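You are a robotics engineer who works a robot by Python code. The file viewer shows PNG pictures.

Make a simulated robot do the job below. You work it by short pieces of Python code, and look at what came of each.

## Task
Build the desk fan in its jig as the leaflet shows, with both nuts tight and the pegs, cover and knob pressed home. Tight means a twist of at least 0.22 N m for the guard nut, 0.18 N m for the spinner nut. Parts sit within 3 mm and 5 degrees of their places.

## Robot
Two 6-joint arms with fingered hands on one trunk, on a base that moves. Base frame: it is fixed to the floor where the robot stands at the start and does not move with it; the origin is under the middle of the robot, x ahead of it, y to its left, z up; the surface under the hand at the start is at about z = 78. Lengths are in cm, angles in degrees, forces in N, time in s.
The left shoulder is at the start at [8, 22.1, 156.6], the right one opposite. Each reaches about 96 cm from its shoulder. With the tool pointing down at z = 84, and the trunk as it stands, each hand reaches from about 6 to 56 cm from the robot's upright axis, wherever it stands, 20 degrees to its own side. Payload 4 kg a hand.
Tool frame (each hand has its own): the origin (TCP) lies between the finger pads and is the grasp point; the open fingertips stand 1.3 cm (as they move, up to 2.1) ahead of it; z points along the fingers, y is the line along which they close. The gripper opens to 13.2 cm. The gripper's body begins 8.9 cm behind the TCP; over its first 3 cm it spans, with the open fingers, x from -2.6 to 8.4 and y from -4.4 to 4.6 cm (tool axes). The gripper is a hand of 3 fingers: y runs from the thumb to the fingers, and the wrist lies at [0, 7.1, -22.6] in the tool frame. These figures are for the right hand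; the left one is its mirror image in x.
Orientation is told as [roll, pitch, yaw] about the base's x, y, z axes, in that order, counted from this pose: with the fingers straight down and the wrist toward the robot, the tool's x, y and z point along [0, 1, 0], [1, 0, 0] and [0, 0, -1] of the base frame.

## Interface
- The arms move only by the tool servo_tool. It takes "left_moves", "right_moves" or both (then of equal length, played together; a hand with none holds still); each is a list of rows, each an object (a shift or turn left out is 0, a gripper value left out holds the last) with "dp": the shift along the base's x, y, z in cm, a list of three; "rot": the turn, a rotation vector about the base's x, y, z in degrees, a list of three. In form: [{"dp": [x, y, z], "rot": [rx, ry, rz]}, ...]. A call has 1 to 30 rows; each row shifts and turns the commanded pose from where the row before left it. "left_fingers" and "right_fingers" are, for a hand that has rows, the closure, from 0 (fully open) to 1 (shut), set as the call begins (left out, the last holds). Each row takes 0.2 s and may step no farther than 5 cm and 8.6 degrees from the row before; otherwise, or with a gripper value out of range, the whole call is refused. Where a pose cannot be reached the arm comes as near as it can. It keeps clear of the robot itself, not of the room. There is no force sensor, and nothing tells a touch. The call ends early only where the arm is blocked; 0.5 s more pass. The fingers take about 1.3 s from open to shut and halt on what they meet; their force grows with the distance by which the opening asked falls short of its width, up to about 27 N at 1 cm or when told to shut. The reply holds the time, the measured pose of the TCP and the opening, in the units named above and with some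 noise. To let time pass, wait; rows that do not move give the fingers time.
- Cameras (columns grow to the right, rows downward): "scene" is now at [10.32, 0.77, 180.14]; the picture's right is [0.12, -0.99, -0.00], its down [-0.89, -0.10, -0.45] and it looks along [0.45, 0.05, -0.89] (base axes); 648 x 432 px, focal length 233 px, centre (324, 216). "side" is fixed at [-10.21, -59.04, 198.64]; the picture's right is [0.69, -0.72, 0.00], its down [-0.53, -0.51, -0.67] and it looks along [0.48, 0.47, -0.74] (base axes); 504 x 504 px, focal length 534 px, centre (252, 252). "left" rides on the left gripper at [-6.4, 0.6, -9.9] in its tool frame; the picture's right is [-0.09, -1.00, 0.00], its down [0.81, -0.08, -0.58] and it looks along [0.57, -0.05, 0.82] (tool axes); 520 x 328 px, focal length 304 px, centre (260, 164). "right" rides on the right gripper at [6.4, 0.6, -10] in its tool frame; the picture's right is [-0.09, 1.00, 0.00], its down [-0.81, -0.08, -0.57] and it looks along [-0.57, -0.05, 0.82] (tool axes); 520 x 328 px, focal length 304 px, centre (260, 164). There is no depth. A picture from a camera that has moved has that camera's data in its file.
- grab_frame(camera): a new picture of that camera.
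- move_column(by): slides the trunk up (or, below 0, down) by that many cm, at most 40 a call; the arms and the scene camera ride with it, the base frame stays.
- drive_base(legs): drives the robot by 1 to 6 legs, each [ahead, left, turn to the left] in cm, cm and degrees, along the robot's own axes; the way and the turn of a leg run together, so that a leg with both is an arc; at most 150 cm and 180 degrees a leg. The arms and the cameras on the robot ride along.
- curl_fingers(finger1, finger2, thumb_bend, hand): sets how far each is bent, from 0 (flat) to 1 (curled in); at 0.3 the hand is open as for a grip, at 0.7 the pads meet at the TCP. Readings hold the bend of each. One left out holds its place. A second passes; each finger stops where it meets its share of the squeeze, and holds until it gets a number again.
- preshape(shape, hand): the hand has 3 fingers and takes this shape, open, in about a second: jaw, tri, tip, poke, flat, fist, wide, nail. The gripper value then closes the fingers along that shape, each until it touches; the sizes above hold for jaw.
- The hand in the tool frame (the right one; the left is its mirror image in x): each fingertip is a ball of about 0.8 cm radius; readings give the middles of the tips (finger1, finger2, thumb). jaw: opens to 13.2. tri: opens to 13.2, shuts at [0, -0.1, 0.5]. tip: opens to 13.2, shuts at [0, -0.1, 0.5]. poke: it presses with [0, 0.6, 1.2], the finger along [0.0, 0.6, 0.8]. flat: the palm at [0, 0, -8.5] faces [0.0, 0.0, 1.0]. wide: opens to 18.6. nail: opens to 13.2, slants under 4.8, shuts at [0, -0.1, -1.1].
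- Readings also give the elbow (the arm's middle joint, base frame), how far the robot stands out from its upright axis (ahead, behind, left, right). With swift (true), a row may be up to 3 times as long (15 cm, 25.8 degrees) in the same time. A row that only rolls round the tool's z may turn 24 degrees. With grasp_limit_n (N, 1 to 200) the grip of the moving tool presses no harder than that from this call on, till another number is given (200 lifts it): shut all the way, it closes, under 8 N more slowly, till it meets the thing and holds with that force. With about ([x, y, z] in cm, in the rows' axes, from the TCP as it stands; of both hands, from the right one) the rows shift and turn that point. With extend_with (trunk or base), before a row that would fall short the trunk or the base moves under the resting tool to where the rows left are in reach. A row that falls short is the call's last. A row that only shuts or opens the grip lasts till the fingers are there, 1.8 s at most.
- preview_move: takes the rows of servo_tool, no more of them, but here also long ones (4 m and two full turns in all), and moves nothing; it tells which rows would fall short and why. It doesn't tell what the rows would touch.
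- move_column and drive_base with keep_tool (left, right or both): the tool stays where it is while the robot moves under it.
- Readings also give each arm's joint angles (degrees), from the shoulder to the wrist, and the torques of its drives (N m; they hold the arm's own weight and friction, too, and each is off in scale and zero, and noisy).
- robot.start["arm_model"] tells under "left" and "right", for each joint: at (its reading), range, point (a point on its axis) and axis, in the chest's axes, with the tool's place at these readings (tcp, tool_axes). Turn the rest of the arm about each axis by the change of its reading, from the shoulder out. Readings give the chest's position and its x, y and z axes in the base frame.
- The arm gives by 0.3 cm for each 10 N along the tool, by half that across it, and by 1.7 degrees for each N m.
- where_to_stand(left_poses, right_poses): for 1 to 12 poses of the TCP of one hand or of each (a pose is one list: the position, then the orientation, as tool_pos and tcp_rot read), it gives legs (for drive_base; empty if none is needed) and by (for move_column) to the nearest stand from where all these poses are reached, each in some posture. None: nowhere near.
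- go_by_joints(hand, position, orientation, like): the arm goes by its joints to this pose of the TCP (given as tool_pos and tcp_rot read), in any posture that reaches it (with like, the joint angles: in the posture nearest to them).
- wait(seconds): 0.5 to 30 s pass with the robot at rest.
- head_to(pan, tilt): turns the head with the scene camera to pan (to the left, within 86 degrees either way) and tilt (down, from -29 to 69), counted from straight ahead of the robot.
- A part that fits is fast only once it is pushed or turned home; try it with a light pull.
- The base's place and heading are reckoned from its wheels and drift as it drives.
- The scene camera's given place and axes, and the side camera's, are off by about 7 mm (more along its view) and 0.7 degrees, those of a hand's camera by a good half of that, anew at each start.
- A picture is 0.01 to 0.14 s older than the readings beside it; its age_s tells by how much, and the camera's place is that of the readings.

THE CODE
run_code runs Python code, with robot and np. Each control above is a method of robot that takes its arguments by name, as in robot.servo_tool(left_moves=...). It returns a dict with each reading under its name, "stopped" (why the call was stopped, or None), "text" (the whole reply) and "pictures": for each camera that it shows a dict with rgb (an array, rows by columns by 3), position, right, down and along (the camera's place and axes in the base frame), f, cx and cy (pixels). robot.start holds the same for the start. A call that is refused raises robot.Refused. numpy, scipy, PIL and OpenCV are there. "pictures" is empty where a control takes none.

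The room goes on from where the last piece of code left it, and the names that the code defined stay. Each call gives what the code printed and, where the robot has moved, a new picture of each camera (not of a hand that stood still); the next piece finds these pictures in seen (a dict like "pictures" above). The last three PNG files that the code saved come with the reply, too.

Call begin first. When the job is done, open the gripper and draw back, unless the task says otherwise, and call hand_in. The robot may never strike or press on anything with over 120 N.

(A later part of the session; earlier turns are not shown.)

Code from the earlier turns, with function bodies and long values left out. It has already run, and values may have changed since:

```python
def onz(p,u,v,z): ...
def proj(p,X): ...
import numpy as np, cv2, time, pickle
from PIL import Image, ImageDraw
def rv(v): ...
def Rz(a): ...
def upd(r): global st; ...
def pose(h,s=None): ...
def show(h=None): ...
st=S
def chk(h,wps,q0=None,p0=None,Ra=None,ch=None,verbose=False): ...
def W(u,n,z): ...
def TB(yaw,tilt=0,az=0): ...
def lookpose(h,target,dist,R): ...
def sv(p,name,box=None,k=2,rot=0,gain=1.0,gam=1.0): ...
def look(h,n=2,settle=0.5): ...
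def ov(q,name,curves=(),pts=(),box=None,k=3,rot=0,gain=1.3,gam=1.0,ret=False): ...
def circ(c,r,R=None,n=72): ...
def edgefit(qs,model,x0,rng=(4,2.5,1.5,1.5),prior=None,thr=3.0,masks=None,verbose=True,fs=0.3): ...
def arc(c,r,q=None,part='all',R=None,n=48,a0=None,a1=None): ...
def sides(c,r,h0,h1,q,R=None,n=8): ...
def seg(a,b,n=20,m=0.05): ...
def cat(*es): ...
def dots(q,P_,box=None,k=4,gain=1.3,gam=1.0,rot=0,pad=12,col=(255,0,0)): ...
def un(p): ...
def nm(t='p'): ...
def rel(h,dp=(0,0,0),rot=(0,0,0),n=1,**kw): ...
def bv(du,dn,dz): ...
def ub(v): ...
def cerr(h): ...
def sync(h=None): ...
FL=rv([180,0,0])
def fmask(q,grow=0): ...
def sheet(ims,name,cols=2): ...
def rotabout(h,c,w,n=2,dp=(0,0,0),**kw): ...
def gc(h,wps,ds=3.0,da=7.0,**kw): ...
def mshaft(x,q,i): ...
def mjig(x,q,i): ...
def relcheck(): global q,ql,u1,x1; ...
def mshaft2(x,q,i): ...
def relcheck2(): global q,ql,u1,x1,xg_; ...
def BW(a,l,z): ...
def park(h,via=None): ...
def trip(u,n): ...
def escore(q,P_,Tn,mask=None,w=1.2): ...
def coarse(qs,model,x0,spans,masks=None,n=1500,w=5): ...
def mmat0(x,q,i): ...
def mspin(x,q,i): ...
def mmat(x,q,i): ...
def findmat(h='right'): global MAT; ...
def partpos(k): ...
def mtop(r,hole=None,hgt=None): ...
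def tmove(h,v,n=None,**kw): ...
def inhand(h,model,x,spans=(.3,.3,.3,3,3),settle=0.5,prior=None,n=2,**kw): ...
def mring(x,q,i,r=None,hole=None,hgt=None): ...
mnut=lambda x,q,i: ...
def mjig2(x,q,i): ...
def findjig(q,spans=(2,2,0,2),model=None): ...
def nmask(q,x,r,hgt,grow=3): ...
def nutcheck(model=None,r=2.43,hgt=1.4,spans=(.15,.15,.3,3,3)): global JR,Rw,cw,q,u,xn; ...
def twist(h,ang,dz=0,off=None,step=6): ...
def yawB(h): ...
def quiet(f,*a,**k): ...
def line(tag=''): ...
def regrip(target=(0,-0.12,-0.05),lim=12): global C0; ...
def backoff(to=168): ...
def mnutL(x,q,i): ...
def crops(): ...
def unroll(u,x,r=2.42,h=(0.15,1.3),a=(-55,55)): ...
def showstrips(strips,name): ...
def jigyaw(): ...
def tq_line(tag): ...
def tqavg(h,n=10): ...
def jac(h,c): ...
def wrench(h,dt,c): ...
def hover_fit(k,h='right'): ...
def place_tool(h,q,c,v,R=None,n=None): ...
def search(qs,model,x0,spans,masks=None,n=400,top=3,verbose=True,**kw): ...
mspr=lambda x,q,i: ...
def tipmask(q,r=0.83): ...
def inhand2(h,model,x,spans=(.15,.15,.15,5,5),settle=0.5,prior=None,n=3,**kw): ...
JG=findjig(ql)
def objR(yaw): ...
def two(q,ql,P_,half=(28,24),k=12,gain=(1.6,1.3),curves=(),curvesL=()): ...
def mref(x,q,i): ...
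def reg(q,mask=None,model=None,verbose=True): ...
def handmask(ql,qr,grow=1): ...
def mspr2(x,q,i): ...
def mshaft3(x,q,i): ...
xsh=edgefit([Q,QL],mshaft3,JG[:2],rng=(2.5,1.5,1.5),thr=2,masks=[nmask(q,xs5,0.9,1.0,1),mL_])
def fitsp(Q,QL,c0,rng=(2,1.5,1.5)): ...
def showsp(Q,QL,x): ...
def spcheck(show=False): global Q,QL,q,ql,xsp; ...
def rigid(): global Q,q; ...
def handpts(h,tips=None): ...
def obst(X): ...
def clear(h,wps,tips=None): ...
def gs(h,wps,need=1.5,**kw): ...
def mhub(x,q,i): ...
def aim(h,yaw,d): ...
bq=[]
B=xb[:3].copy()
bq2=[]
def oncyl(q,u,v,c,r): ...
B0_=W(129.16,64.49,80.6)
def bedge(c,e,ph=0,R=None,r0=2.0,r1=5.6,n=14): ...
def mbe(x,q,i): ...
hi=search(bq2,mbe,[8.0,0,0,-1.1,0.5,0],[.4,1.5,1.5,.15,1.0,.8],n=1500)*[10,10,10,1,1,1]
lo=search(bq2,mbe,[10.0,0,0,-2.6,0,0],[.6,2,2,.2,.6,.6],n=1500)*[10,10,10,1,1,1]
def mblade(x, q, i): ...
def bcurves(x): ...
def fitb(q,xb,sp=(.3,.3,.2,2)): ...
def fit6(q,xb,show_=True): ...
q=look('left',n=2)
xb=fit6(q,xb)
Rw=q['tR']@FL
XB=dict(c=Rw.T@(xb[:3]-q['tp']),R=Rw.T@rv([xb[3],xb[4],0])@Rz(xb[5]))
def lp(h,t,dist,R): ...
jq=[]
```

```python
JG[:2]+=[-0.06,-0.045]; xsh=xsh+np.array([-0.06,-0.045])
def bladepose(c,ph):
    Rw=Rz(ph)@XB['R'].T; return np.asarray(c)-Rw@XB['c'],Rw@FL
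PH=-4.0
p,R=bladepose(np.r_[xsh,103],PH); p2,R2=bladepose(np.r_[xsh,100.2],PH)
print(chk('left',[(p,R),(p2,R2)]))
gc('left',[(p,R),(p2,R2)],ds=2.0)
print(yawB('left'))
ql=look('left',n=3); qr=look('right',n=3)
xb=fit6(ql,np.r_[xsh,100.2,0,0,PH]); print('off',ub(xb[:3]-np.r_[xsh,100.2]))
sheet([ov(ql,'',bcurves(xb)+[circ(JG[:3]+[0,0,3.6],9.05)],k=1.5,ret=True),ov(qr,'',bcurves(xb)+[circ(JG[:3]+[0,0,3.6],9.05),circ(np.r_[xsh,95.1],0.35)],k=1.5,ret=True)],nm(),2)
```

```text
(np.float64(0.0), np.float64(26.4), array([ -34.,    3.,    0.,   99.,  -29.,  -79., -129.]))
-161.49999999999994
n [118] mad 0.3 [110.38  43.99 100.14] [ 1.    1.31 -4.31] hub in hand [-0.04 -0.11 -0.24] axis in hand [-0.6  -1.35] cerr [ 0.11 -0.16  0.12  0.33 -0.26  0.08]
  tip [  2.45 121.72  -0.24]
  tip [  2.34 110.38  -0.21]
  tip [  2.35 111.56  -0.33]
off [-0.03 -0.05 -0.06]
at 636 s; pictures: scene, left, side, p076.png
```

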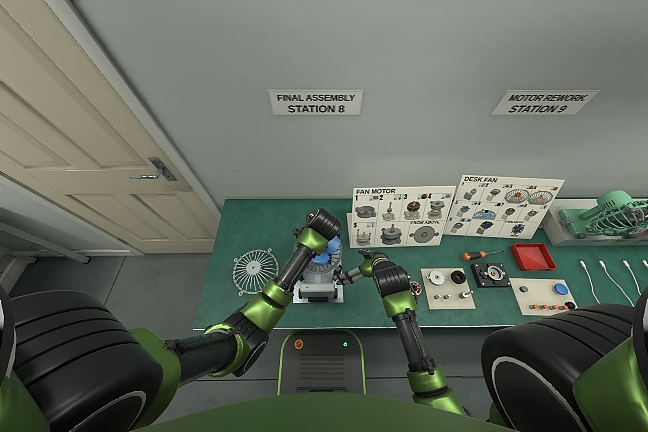

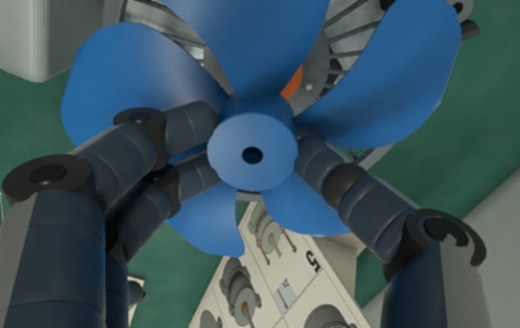

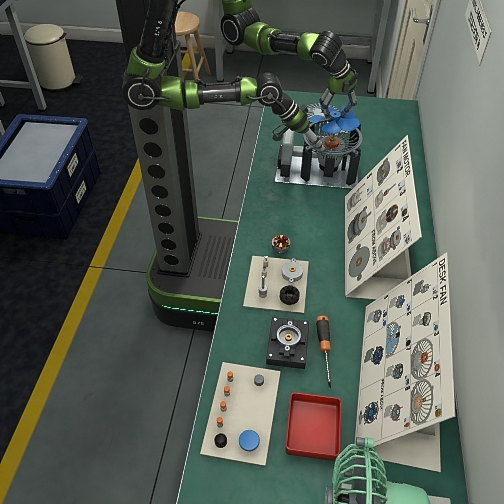

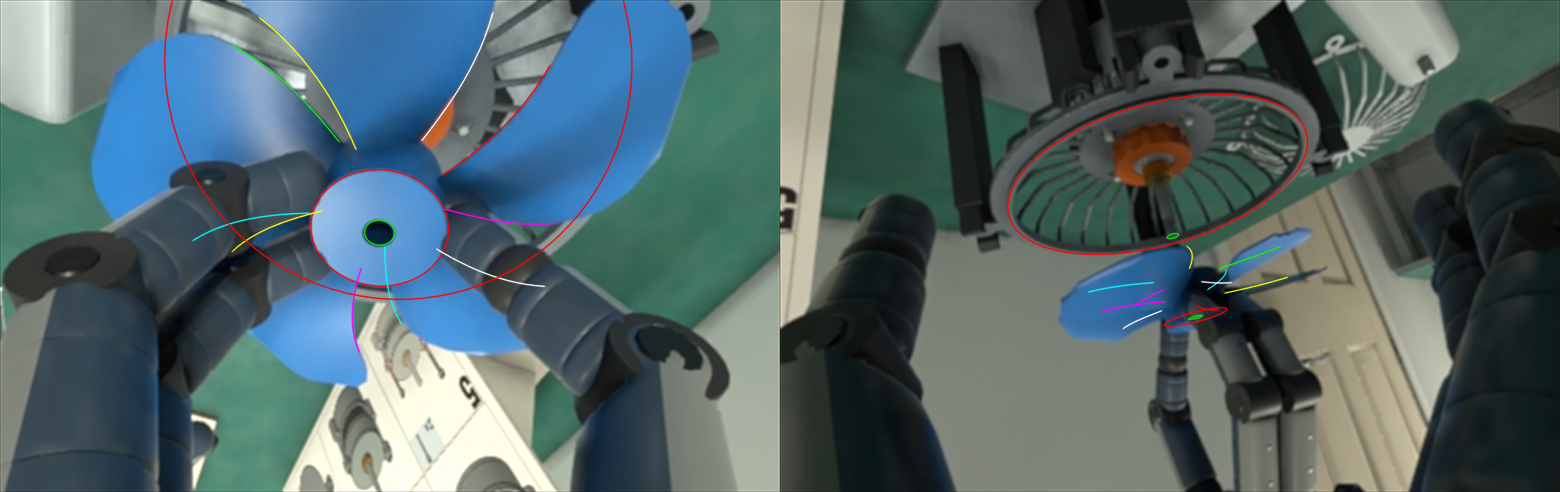

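```python
def blueonly(q,t0=1.25,t1=1.6):
    a=np.asarray(q['rgb']).astype(float); b=np.clip(a[...,2]-np.maximum(a[...,0],a[...,1]*0.9),0,None)
    q2={k:v for k,v in q.items() if k in('position','right','down','along','f','cx','cy','tp','tR','tips')}
    q2['rgb']=np.repeat(np.clip(b*2.5,0,255)[...,None],3,2).astype(np.uint8); return q2
# initial outline from the view from above
q0=bq2[0]; c=proj(bq[0],B0_); 
pts=[(415,75),(370,36),(310,20),(195,40),(150,82),(124,148),(140,182),(205,207)]
zs=[-2.35,-2.25,-2.1,-1.6,-1.3,-1.1,-0.95,-0.92]
TP=[]
for (x,y),z in zip(pts,zs):
    X=onz(q0,int(c[0]-125)+(x+.5)/3.2-.5,int(c[1]-115)+(y+.5)/3.2-.5,B[2]+z)-B; TP.append(X)
TP=np.array(TP); print(np.c_[np.hypot(TP[:,0],TP[:,1]),np.degrees(np.arctan2(TP[:,1],TP[:,0])),TP[:,2]])
def btip(c,TP,R=None,n=4):
    out=[]
    for k in range(5):
        P_=TP@Rz(72*k).T
        if R is not None: P_=P_@R.T
        P_=P_+c; out.append(cat(*[seg(P_[j],P_[j+1],n=n,m=0.125) for j in range(len(P_)-1)]))
    return out
from scipy.optimize import least_squares
T0=TP.copy()
# heights as a smooth surface, x/y free
def mk(x):
    T=T0.copy(); cam=np.array(q0['position'])-B
    dz=x[:8]; T=T+(T-cam)*(dz/(T[:,2]-cam[2]))[:,None]
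    T[:,:2]+=x[8:].reshape(8,2); return T
bb=[blueonly(q_) for q_ in bq2]
xt=edgefit(bb,lambda x,q,i:cat(*btip(B,mk(np.r_[x,np.zeros(16)]))),np.zeros(8),rng=(5,4,2.5,1.5))
TP=mk(np.r_[xt,np.zeros(16)]); print(np.c_[np.hypot(TP[:,0],TP[:,1]),np.degrees(np.arctan2(TP[:,1],TP[:,0])),TP[:,2]])
ims=[]
for q_ in bq2:
    c=proj(q_,B); ims.append(ov(q_,'',[e[0] for e in btip(B,TP)],box=(c[0]-125,c[1]-115,c[0]+125,c[1]+105),k=3.2,ret=True))
ims.append(sv(blueonly(ql),'x.png',k=1.5) or Image.open('x.png'))
sheet(ims,nm(),2)
```

```text
[[  6.35 110.64  -2.35]
 [  7.2  119.04  -2.25]
 [  7.76 128.51  -2.1 ]
 [  8.34 145.73  -1.6 ]
 [  8.23 154.58  -1.3 ]
 [  7.73 164.66  -1.1 ]
 [  7.06 167.55  -0.95]
 [  5.66 163.98  -0.92]]
n [139, 123, 120] mad 0.29 [[  6.35 110.61  -2.38]
 [  7.2  119.04  -2.26]
 [  7.76 128.51  -2.1 ]
 [  8.35 145.81  -1.71]
 [  8.23 154.63  -1.35]
 [  7.74 164.76  -1.17]
 [  7.07 167.7   -1.04]
 [  5.66 164.22  -1.05]]
Traceback (most recent call last):
  File "code119", line 34, in <module>
    sheet(ims,nm(),2)
    ~~~~~^^^^^^^^^^^^
  File "code44", line 4, in sheet
    _sheet0(ims,name,cols); im=Image.open(name)
    ~~~~~~~^^^^^^^^^^^^^^^
AttributeError: 'PngImageFile' object has no attribute 'shape'. Did you mean: 'save'?
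at 636 s; pictures: x.png
```

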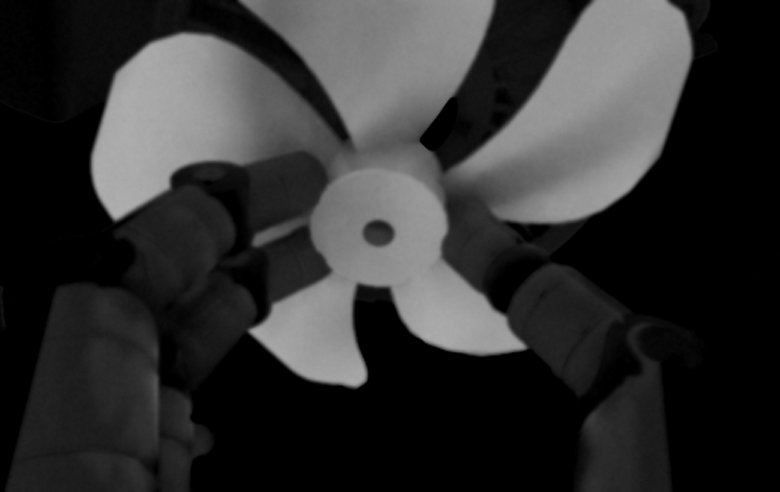

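```python
def mblade2(x,q,i,hub=True):
    R=rv([x[3],x[4],0])@Rz(x[5]); c=np.array(x[:3])
    es=[*bedge(c,hi,0,R,r0=2.8),*bedge(c,lo,0,R,r0=3.4,r1=6.0,n=8),*btip(c,TP,R,n=3)]
    if hub: es+=[arc(c,1.8,R=R),arc(c,0.39,R=R,n=20)]
    return cat(*es)
def bcurves2(x):
    R=rv([x[3],x[4],0])@Rz(x[5]); c=np.array(x[:3])
    H_,L_,T_=bedge(c,hi,0,R),bedge(c,lo,0,R),btip(c,TP,R)
    return [circ(c,1.8,R),circ(c,0.39,R)]+[np.vstack([L_[k][0],T_[k][0],H_[(k+1)%5][0][::-1]]) for k in range(5)]
def fitL(q,x):
    x=search([blueonly(q)],mblade2,x,[.1,.1,.1,1.5,1.5,1],masks=[tipmask(q)],n=100,rng=(4,2.5,1.5))
    Rw=q['tR']@FL; print('L',un(x[:3]),x[3:],'in hand',Rw.T@(x[:3]-q['tp']),np.degrees(Rw.T@rv([x[3],x[4],0])[:,2])[:2]); return x
xl=fitL(ql,xb); _=fitL(q,np.r_[W(129.19,64.4,82.15),-1.9,-1.8,2.96])
xr=search([blueonly(qr)],lambda x,q,i:mblade2(x,q,i,False),xl,[.15,.15,.15,2,2,2],n=300,rng=(3,2,1.5)); print('R',un(xr[:3]),xr[3:])
c=proj(qr,xr[:3]-[0,0,2])
sheet([ov(ql,'',bcurves2(xl),k=1.5,ret=True),ov(qr,'',bcurves2(xr)+[circ(np.r_[xsh,95.1],0.35)],box=(c[0]-100,c[1]-63,c[0]+100,c[1]+63),k=3.9,gain=2,ret=True)],nm(),2)
```

```text
n [174] mad 0.3 L [110.42  43.97 100.22] [ 0.84  0.06 -3.96] in hand [-0.09 -0.12 -0.16] [-0.   -2.46]
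n [169] mad 0.2 L [129.16  64.4   82.09] [-2.29 -2.19  3.12] in hand [-0.12 -0.15 -0.16] [-0.9  -3.11]
n [134] mad 0.32 R [110.22  43.65 100.58] [ 0.26 -0.14 -2.43]
at 636 s; pictures: p078.png
```

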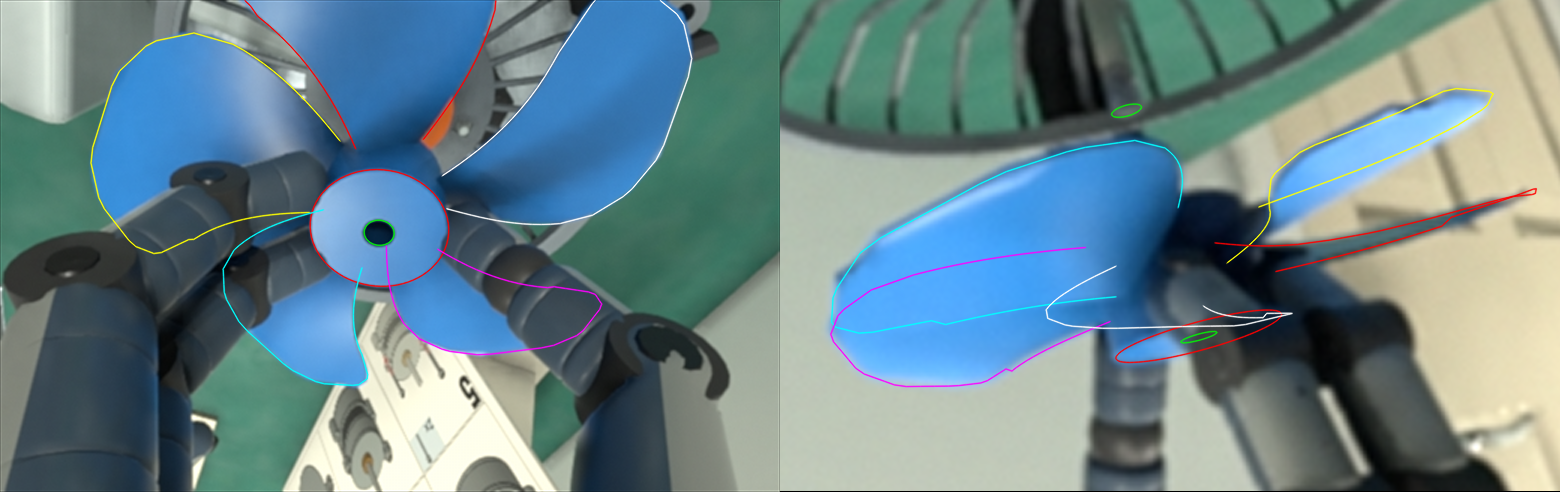

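```python
cands=[]
for yaw,d,dist in [(150,bv(1,0.15,0.0),25),(140,bv(1,0.3,0.0),25),(110,bv(0.45,1,0),25),(100,bv(0.3,1,0),25),(90,bv(0.15,1,-0.05),25)]:
    R=aim('right',yaw,d); p=lp('right',np.r_[xsh,96.0],dist,R); cands.append((p,R))
    print(yaw,un(p),un(p+R@[0,7.1,-22.6]),chk('right',[(p,R)]),clear('right',[(p,R)]))
print(un(pose('left')[0]+pose('left')[1]@[0,7.1,-22.6]),st.get('left_elbow'),list(st.keys()))
```

```text
150 [97.45 42.02 95.55] [ 79.34  35.4  109.32] (np.float64(2.15), np.float64(0.0), array([  10.,  -10.,    0.,   93.,   47.,  -54., -172.])) 1.5
140 [97.87 40.19 95.55] [ 80.82  31.3  109.38] (np.float64(0.83), np.float64(0.0), array([  10.,  -16.,    0.,   96.,   50.,  -47., -172.])) 1.4
110 [105.03  32.07  95.55] [102.75  12.39 108.52] (np.float64(0.0), np.float64(28.4), array([-66., -27.,   0., 101., -65., -79., -11.])) 0.5
100 [106.65  31.47  95.55] [106.69  11.74 108.66] (np.float64(0.0), np.float64(24.5), array([-72., -22.,   0.,  98., -62., -90.,  -7.])) 0.7
90 [108.49  31.05  96.2 ] [111.16  12.24 110.34] (np.float64(0.0), np.float64(14.1), array([ -74.,  -16.,    0.,   97.,  -56., -101.,   -6.])) 1.5
[108.32  38.55 123.35] [108.3, 66.96, 119.24] ['stopped', 'text', 't', 'left_tool_pos', 'left_tcp_rot', 'left_opening', 'left_shape', 'left_bend', 'left_fingertips', 'left_joint angles', 'left_joint torques', 'left_elbow', 'right_tool_pos', 'right_tcp_rot', 'right_opening', 'right_shape', 'right_bend', 'right_fingertips', 'right_joint angles', 'right_joint torques', 'right_elbow', 'trunk travel left (down, up)', 'robot x, y, heading', 'stands out', 'chest position', 'chest axes', 'head pan, tilt', 'pictures']
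at 636 s; pictures: none, as the robot has not moved
```

```python
R=aim('right',128,bv(1,0.55,-0.06)); p=lp('right',np.r_[xsh,96.3],25,R)
print(un(p),chk('right',[(p,R)]),clear('right',[(p,R)]))
gs('right',[(p,R)],need=1.5)
qr=look('right',n=4)
def bluemask(q,g=2):
    a=np.asarray(q['rgb']).astype(float); b=a[...,2]-np.maximum(a[...,0],a[...,1]*0.9)
    m=(b>28).astype(np.uint8); return 1-cv2.dilate(m,np.ones((2*g+1,2*g+1),np.uint8))
x6j=np.r_[JG[:3],0,0,JG[3]]
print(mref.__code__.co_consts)
c=proj(qr,np.r_[xsh,96.3])
sv_=dots(ql,mref(JG if False else x6j,ql,0)[0],box=(0,0,520,328),k=2.5)
sheet([sv_],nm(),1)
ov(qr,nm(),[circ(np.r_[xsh,95.1],0.35),circ(np.r_[xl[:2],97.6],1.8)],box=(c[0]-110,c[1]-70,c[0]+110,c[1]+70),k=6,gain=2)
```

```text
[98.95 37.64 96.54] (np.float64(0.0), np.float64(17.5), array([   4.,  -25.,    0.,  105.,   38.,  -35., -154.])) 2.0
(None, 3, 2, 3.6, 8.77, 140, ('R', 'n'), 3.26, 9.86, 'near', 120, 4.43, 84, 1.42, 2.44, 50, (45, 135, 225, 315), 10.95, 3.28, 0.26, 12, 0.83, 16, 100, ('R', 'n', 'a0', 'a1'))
at 638 s; pictures: scene, right, side, p079.png, p080.png
```

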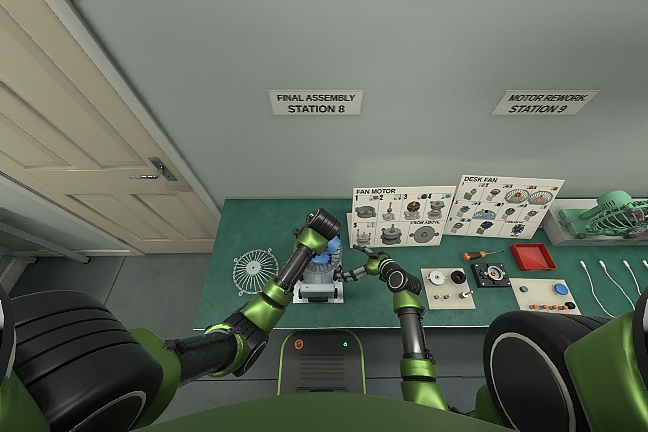

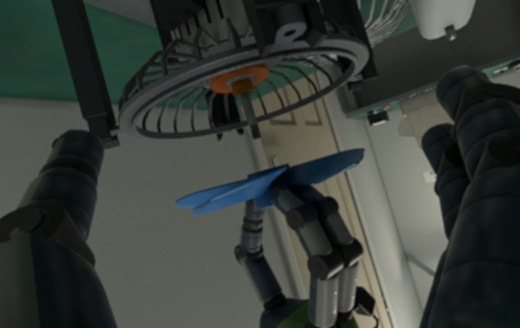

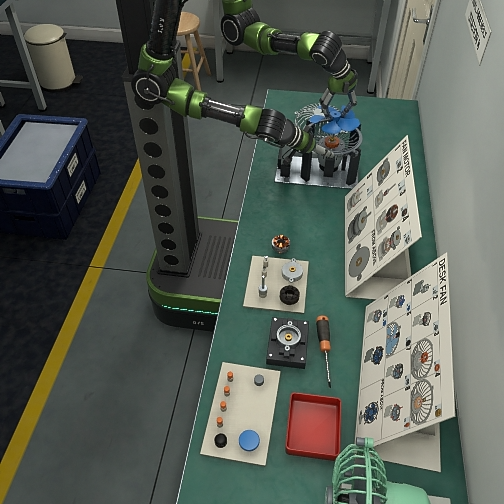

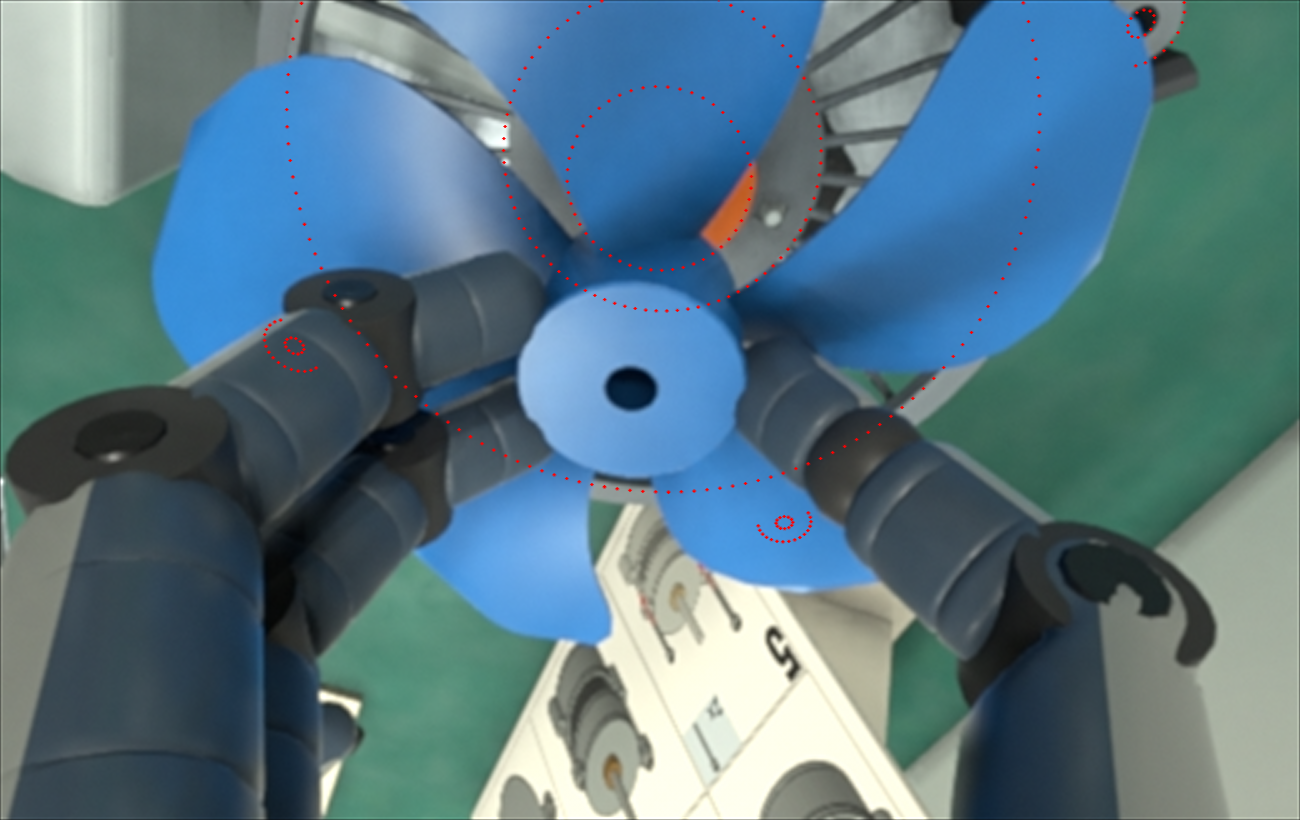

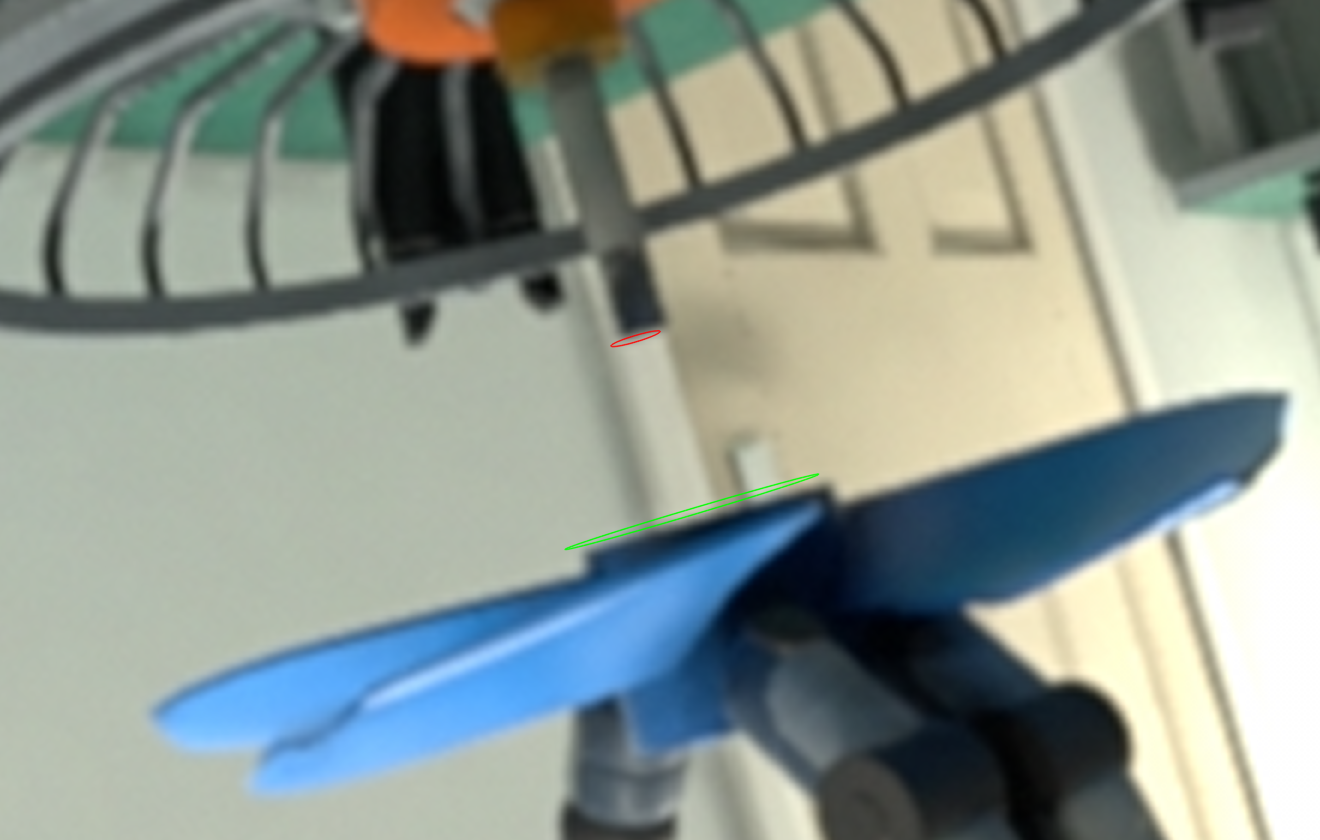

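```python
def lat(q,c):
    d=np.asarray(c)[:2]-np.array(q['position'])[:2]; d/=np.linalg.norm(d); return np.array([-d[1],d[0],0]),np.r_[d,0]
def shaftR(q):
    l,d=lat(q,xsh)
    def m(x,q,i):
        c=np.r_[xsh,0]+l*x[0]
        return cat(sides(c,x[1],91.6,93.7,q,n=14),sides(c,x[2],94.1,94.8,q,n=8),seg(c+[0,0,x[3]]-l*0.2,c+[0,0,x[3]]+l*0.2,n=4))
    x=edgefit([q],m,[0,0.39,0.35,95.1],rng=(2.5,2,1.5)); print('shaft',x); return x
def hubR(q,z,l0=0):
    l,d=lat(q,xsh)
    def m(x,q,i):
        c=np.r_[xsh,x[1]]+l*x[0]
        return cat(sides(c,1.8,0.03,0.25,q,n=6),seg(c-l*1.7,c+l*1.7,n=16))
    x=search([q],m,[l0,z],[0.25,0.3],rng=(2.5,2,1.5),n=200); print('hub',x); return x
xs_=shaftR(qr); xh_=hubR(qr,97.8); l,d=lat(qr,xsh); print('lateral dir',ub(l),'hub - shaft',xh_[0]-xs_[0],'gap',xh_[1]-xs_[3])
def regL(q):
    m=bluemask(q)*fmask(q)*tipmask(q)
    x=search([q],lambda x,q,i:mref([x[0],x[1],JG[2],0,0,JG[3]],q,i),JG[:2],[.2,.2],masks=[m],n=150,rng=(3,2,1.5)); return x-JG[:2]
dj=regL(ql); print('jig in left frame',ub(np.r_[dj,0]))
bot=xl[:3]+rv([xl[3],xl[4],0])@[0,0,-2.6]; e=np.r_[bot[:2]-xsh-dj,0]; print('left: hub bottom - shaft',ub(e),'along lateral R',e@l)
```

```text
n [47] mad 0.15 shaft [ 0.14  0.39  0.32 95.05]
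n [28] mad 0.19 hub [ 0.2  97.73]
lateral dir [ 0.48 -0.88  0.  ] hub - shaft 0.0626650338422575 gap 2.6798192764671853
n [36] mad 0.25 jig in left frame [0.16 0.05 0.  ]
left: hub bottom - shaft [-0.13 -0.15  0.  ] along lateral R 0.06743987818531341
at 638 s; pictures: none, as the robot has not moved
```

```python
rotabout('left',bot,[-0.5,0,0],n=3,dp=-e+[0,0,-2.15])
def meas(dz,side=True):
    global ql,qr,xl,xh_,dj,e,bot
    ql=look('left',n=3); qr=look('right',n=3,settle=0.0) if False else look('right',n=3)
    xl=fitL(ql,xl+[0,0,dz,0,0,0]); dj=regL(ql)
    bot=xl[:3]+rv([xl[3],xl[4],0])@[0,0,-2.6]; e=np.r_[bot[:2]-xsh-dj,0]
    print('jig',ub(np.r_[dj,0]),'left: hub bottom - shaft',ub(e),'along R lat %.2f'%(e@l),'cerr',cerr('left'))
    if side:
        s_=shaftR(qr); xh_=hubR(qr,xh_[1]+dz,s_[0]); print('right: hub - shaft %.2f gap %.2f'%(xh_[0]-s_[0],xh_[1]-95.05))
    c=proj(qr,np.r_[xsh,95.3])
    sheet([ov(ql,'',bcurves2(xl),k=1.5,ret=True),ov(qr,'',[],box=(c[0]-100,c[1]-63,c[0]+100,c[1]+63),k=3.9,gain=2,rot=2,ret=True)],nm(),2)
xl[:2]-=e[:2]; meas(-2.15)
```

```text
n [174] mad 0.31 L [110.66  44.09  98.1 ] [ 0.46 -0.22 -3.88] in hand [-0.1  -0.13 -0.15] [-0.08 -2.54]
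n [44] mad 0.63 jig [ 0.16 -0.05  0.  ] left: hub bottom - shaft [0.1  0.09 0.  ] along R lat -0.03 cerr [ 0.11 -0.19  0.04  0.35  0.16  0.07]
n [47] mad 0.14 shaft [ 0.14  0.39  0.32 95.08]
n [23] mad 0.28 hub [-0.2 95. ]
right: hub - shaft -0.34 gap -0.05
at 640 s; pictures: scene, left, side, p081.png
```

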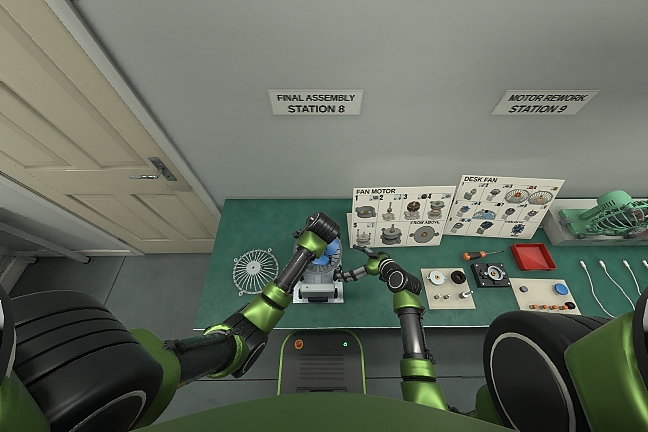

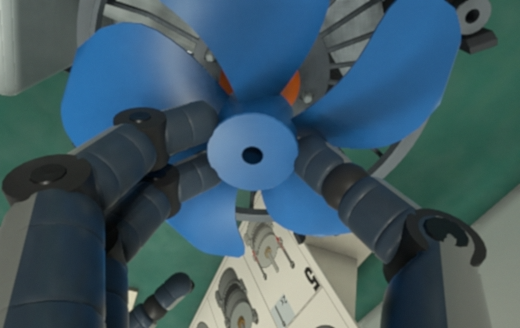

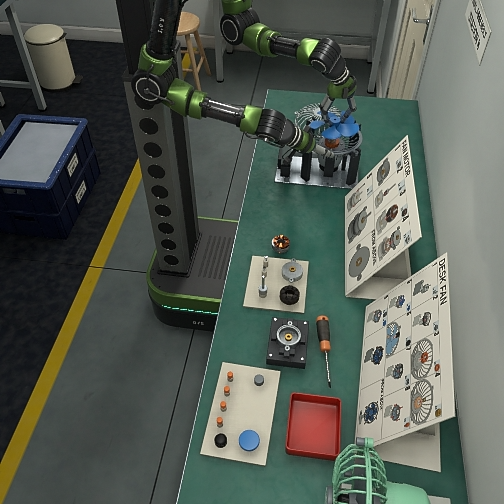

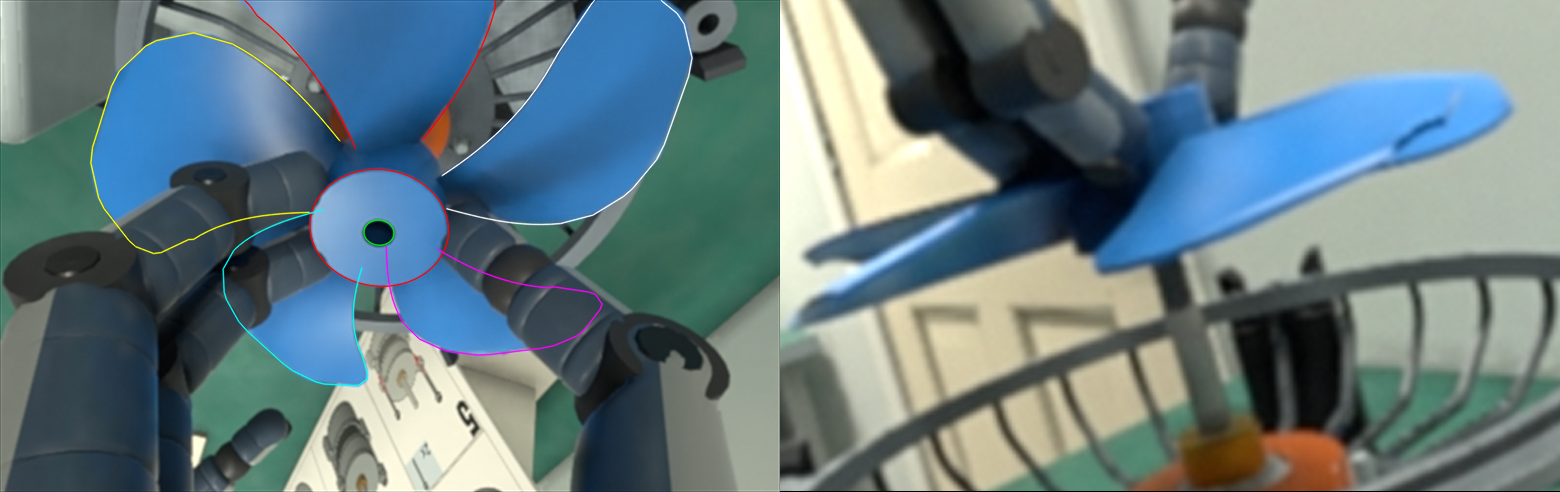

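```python
def hub1(q,z):
    def m(x,q,i):
        c=np.r_[xsh,x[1]]+l*x[0]
        return cat(seg(c+l*1.79+[0,0,0.05],c+l*1.79+[0,0,0.35],n=6),seg(c+l*1.35,c+l*1.7,n=5))
    return search([q],m,[0.14,z],[0.2,0.2],rng=(2,1.5),n=200)
x=hub1(qr,95.6); print(x,'hub - shaft',x[0]-0.14)
c=proj(qr,np.r_[xsh,95.3]); cc=np.r_[xsh,x[1]]+l*x[0]
a=ov(qr,'',[circ(cc,1.79),circ(cc+[0,0,2.6],1.79),circ(np.r_[xsh,95.05]+l*0.14,0.33)],box=(c[0]-45,c[1]-25,c[0]+45,c[1]+45),k=9,gain=2,rot=2,ret=True)
b=dots(ql,mref(np.r_[JG[:3]+bv(0.16,0.05,0),0,0,JG[3]],ql,0)[0],box=(60,0,500,240),k=3)
sheet([a],nm(),1); sheet([b],nm(),1)
```

```text
n [11] mad 0.06 [ 0.1  95.54] hub - shaft -0.03741112468099636
at 640 s; pictures: p082.png, p083.png
```

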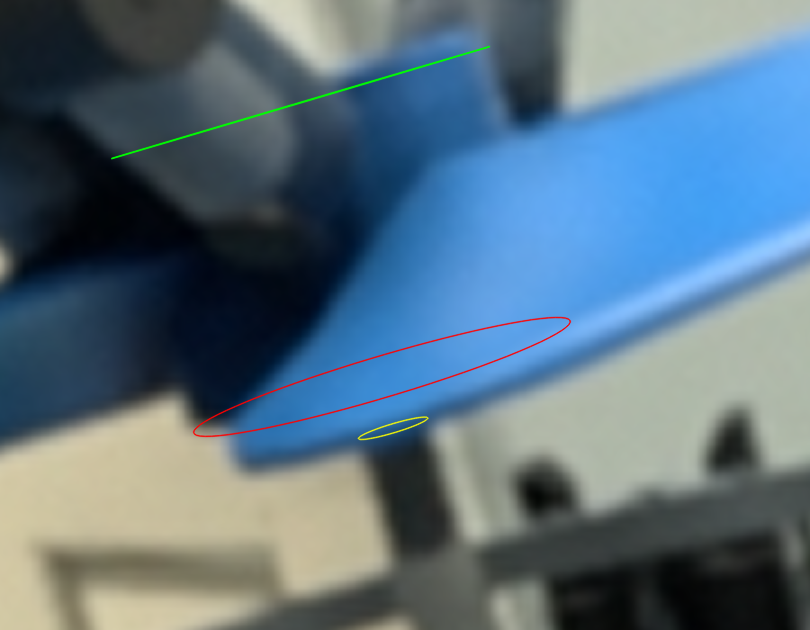

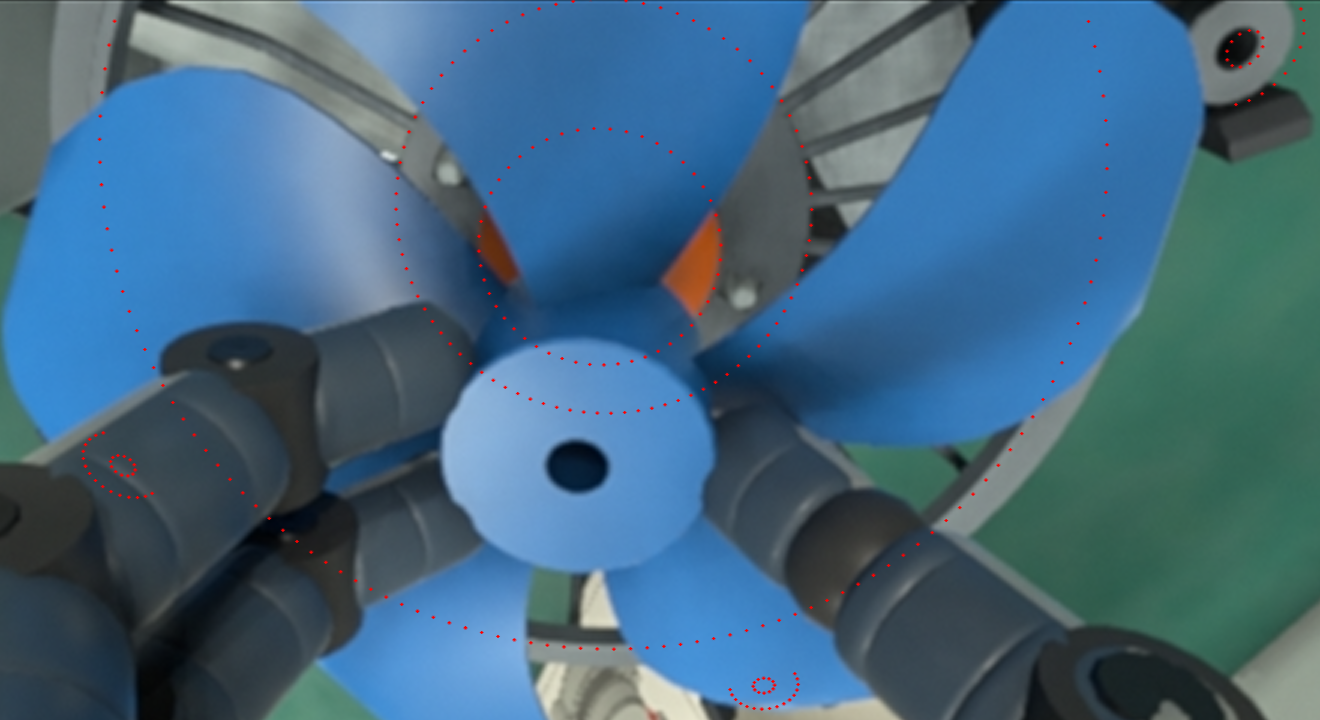

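```python
rel('left',bv(-0.06,-0.04,-0.25),n=1)
def step(dz):
    global ql,xl
    if dz: rel('left',[0,0,dz],n=max(1,int(abs(dz)/0.3)))
    ql=look('left',n=2); xl=fitL(ql,xl+[0,0,dz,0,0,0]); print('   cerr',cerr('left'))
    Rw=ql['tR']@FL; return Rw.T@(xl[:3]-ql['tp']),np.degrees(Rw.T@rv([xl[3],xl[4],0])[:,2])[:2]
xl[2]-=0.25; h0,t0=step(0)
for i in range(4):
    h1,t1=step(-0.2)
    if np.linalg.norm(h1-h0)>0.09 or np.linalg.norm(t1-t0)>1.3 or cerr('left')[2]>0.22: print('touch'); break
qr=look('right'); c=proj(qr,np.r_[xsh,95.3])
sheet([ov(ql,'',bcurves2(xl),k=1.5,ret=True),ov(qr,'',[],box=(c[0]-100,c[1]-63,c[0]+100,c[1]+63),k=3.9,gain=2,rot=2,ret=True)],nm(),2)
```

```text
n [173] mad 0.31 L [110.38  44.01  97.88] [ 0.52 -0.28 -3.93] in hand [-0.09 -0.13 -0.15] [-0.03 -2.54]
   cerr [-0.03 -0.03  0.15  0.35  0.16  0.07]
n [176] mad 0.29 L [110.42  43.96  97.56] [ 0.6  -0.18 -3.94] in hand [-0.09 -0.13 -0.16] [-0.02 -2.48]
   cerr [-0.04 -0.15 -0.    0.35  0.16  0.07]
n [175] mad 0.28 L [110.36  44.06  97.37] [ 0.43 -0.25 -3.98] in hand [-0.09 -0.13 -0.15] [-0.08 -2.56]
   cerr [-0.09 -0.07  0.02  0.35  0.16  0.07]
n [173] mad 0.26 L [110.46  44.07  97.17] [ 0.56 -0.25 -3.97] in hand [-0.09 -0.13 -0.16] [-0.01 -2.5 ]
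   cerr [ 0.03 -0.07 -0.02  0.35  0.16  0.07]
n [175] mad 0.28 L [110.33  44.03  97.02] [ 0.6  -0.28 -4.  ] in hand [-0.09 -0.13 -0.16] [ 0.05 -2.54]
   cerr [-0.13 -0.06  0.09  0.35  0.16  0.07]
at 646 s; pictures: scene, left, side, p084.png
```

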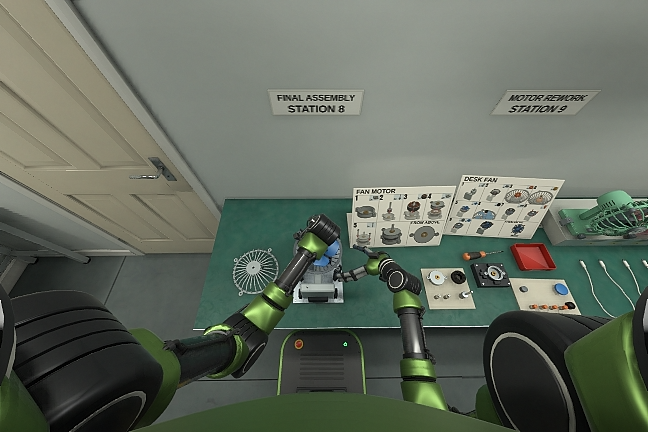

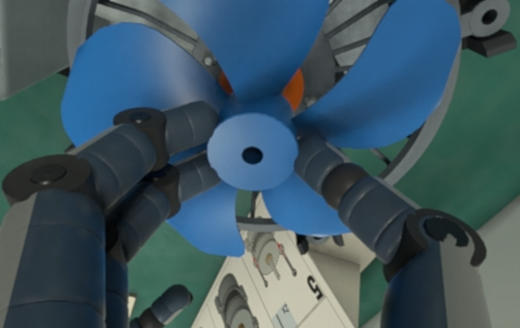

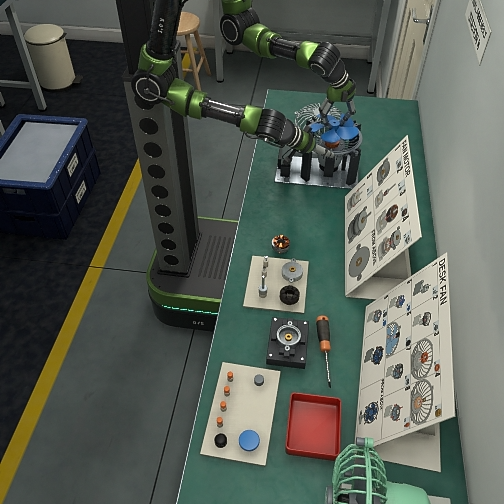

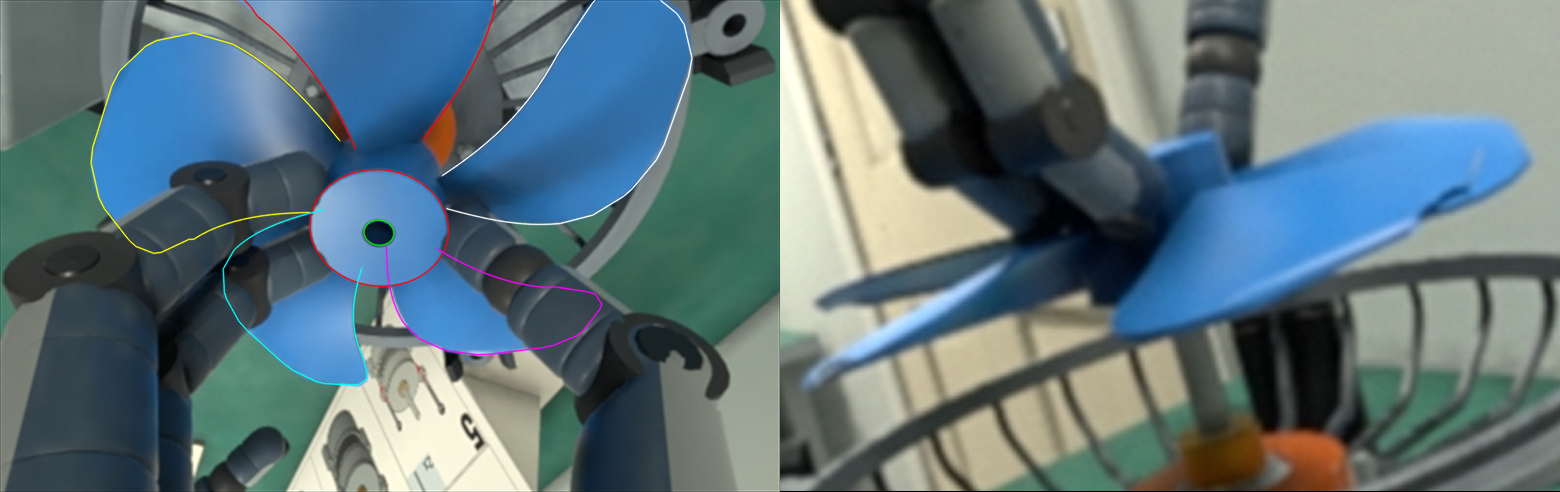

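```python
for i in range(11):
    h1,t1=step(-0.3)
    if np.linalg.norm(h1-h0)>0.12 or np.linalg.norm(t1-t0)>1.6 or cerr('left')[2]>0.25: print('touch'); break
qr=look('right'); c=proj(qr,np.r_[xsh,94.3])
sheet([ov(ql,'',bcurves2(xl),k=1.5,ret=True),ov(qr,'',[],box=(c[0]-100,c[1]-63,c[0]+100,c[1]+63),k=3.9,gain=2,rot=2,ret=True)],nm(),2)
```

```text
n [173] mad 0.3 L [110.47  44.05  96.79] [ 0.55  0.04 -3.89] in hand [-0.09 -0.14 -0.16] [-0.19 -2.35]
   cerr [ 0.03 -0.08  0.16  0.45  0.13  0.07]
n [176] mad 0.34 L [110.45  44.03  96.32] [ 0.59 -0.24 -3.86] in hand [-0.1  -0.14 -0.15] [ 0.02 -2.48]
   cerr [-0.03 -0.2  -0.03  0.39  0.26 -0.03]
n [174] mad 0.33 L [110.5   43.97  96.2 ] [ 0.65 -0.28 -3.83] in hand [-0.09 -0.13 -0.15] [ 0.05 -2.45]
   cerr [ 0.05 -0.18  0.13  0.39  0.26 -0.03]
n [176] mad 0.31 L [110.58  44.11  95.89] [ 0.69 -0.27 -3.83] in hand [-0.1  -0.13 -0.15] [ 0.04 -2.45]
   cerr [ 0.13 -0.02  0.09  0.39  0.26 -0.03]
n [171] mad 0.27 L [110.43  44.06  95.5 ] [ 0.67 -0.29 -3.92] in hand [-0.09 -0.14 -0.15] [ 0.05 -2.45]
   cerr [-0.07 -0.13  0.03  0.39  0.26 -0.03]
n [174] mad 0.32 L [110.42  44.01  95.16] [ 0.68 -0.49 -3.77] in hand [-0.11 -0.13 -0.15] [ 0.2  -2.64]
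   cerr [-0.   -0.2   0.01  0.39  0.26 -0.03]
n [175] mad 0.31 L [110.46  44.03  95.02] [-0.04 -0.   -3.78] in hand [-0.09 -0.11 -0.15] [-0.56 -2.57]
   cerr [ 0.05 -0.19  0.21  0.23  0.1   0.08]
n [169] mad 0.29 L [110.47  43.96  94.71] [-0.37 -0.99 -3.56] in hand [-0.09 -0.16 -0.13] [-0.3  -3.65]
   cerr [ 0.01 -0.23  0.04  0.35  0.16  0.07]
n [166] mad 0.28 L [110.5   43.87  94.46] [-0.35 -1.   -3.39] in hand [-0.11 -0.11 -0.12] [-0.33 -3.59]
   cerr [ 0.03 -0.34  0.21  0.35  0.16  0.07]
n [167] mad 0.31 L [110.52  44.    94.06] [-0.47 -0.56 -3.51] in hand [-0.11 -0.1  -0.13] [-0.68 -3.34]
   cerr [ 0.11 -0.2   0.1   0.35  0.16  0.07]
n [173] mad 0.29 L [110.46  44.    93.76] [-0.48 -0.71 -3.4 ] in hand [-0.12 -0.12 -0.12] [-0.55 -3.48]
   cerr [ 0.06 -0.21  0.02  0.35  0.16  0.07]
at 659 s; pictures: scene, left, side, p085.png
```

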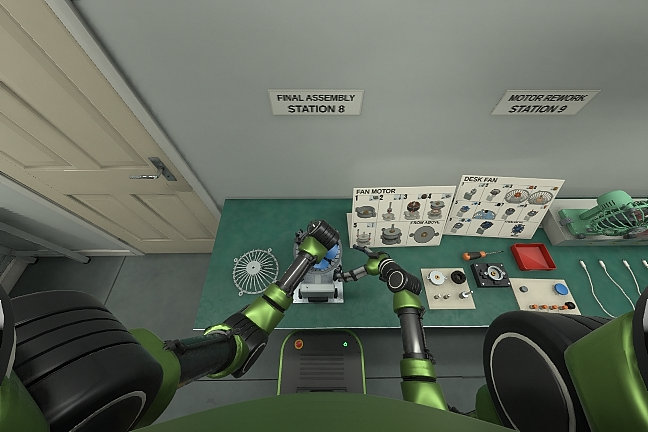

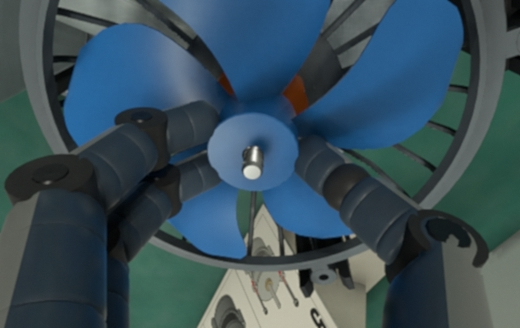

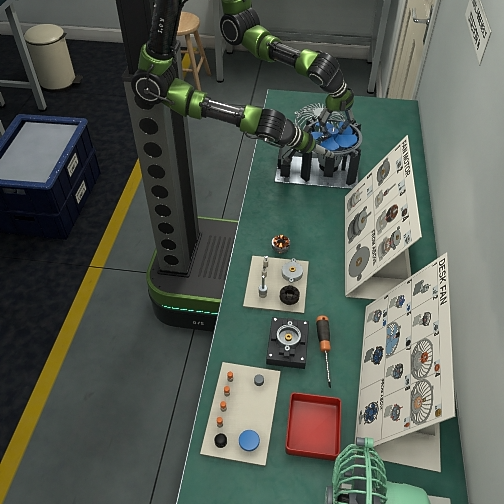

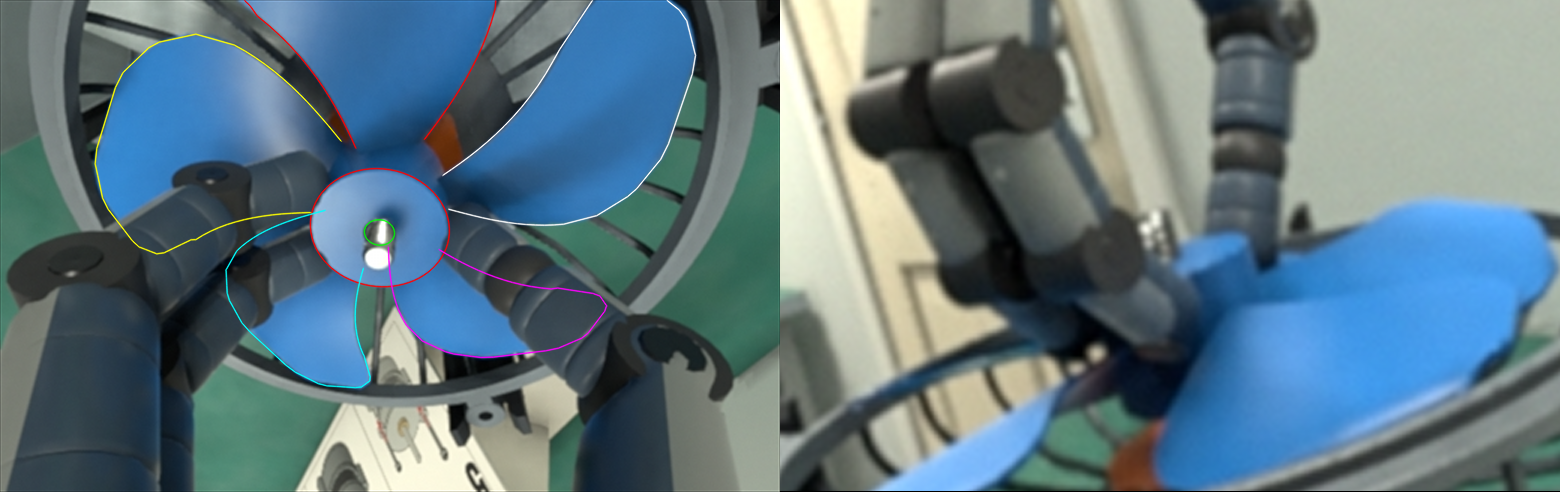

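```python
for i in range(4):
    h1,t1=step(-0.17)
    if np.linalg.norm(h1-h0)>0.2 or cerr('left')[2]>0.3: print('touch'); break
qr=look('right'); c=proj(qr,np.r_[xsh,94.3])
sheet([ov(ql,'',bcurves2(xl),k=1.5,ret=True),ov(qr,'',[],box=(c[0]-100,c[1]-63,c[0]+100,c[1]+63),k=3.9,gain=2,rot=2,ret=True)],nm(),2)
```

```text
n [169] mad 0.29 L [110.48  43.95  93.76] [-0.27 -0.59 -3.07] in hand [-0.12 -0.15 -0.11] [-0.42 -3.3 ]
   cerr [ 0.03 -0.17  0.21  0.42  0.04  0.08]
n [168] mad 0.26 L [110.49  43.93  93.77] [-0.36 -0.56 -3.04] in hand [-0.13 -0.14 -0.09] [-0.6  -3.23]
   cerr [ 0.01 -0.19  0.37  0.39  0.26 -0.03]
touch
at 661 s; pictures: scene, side, p086.png
```

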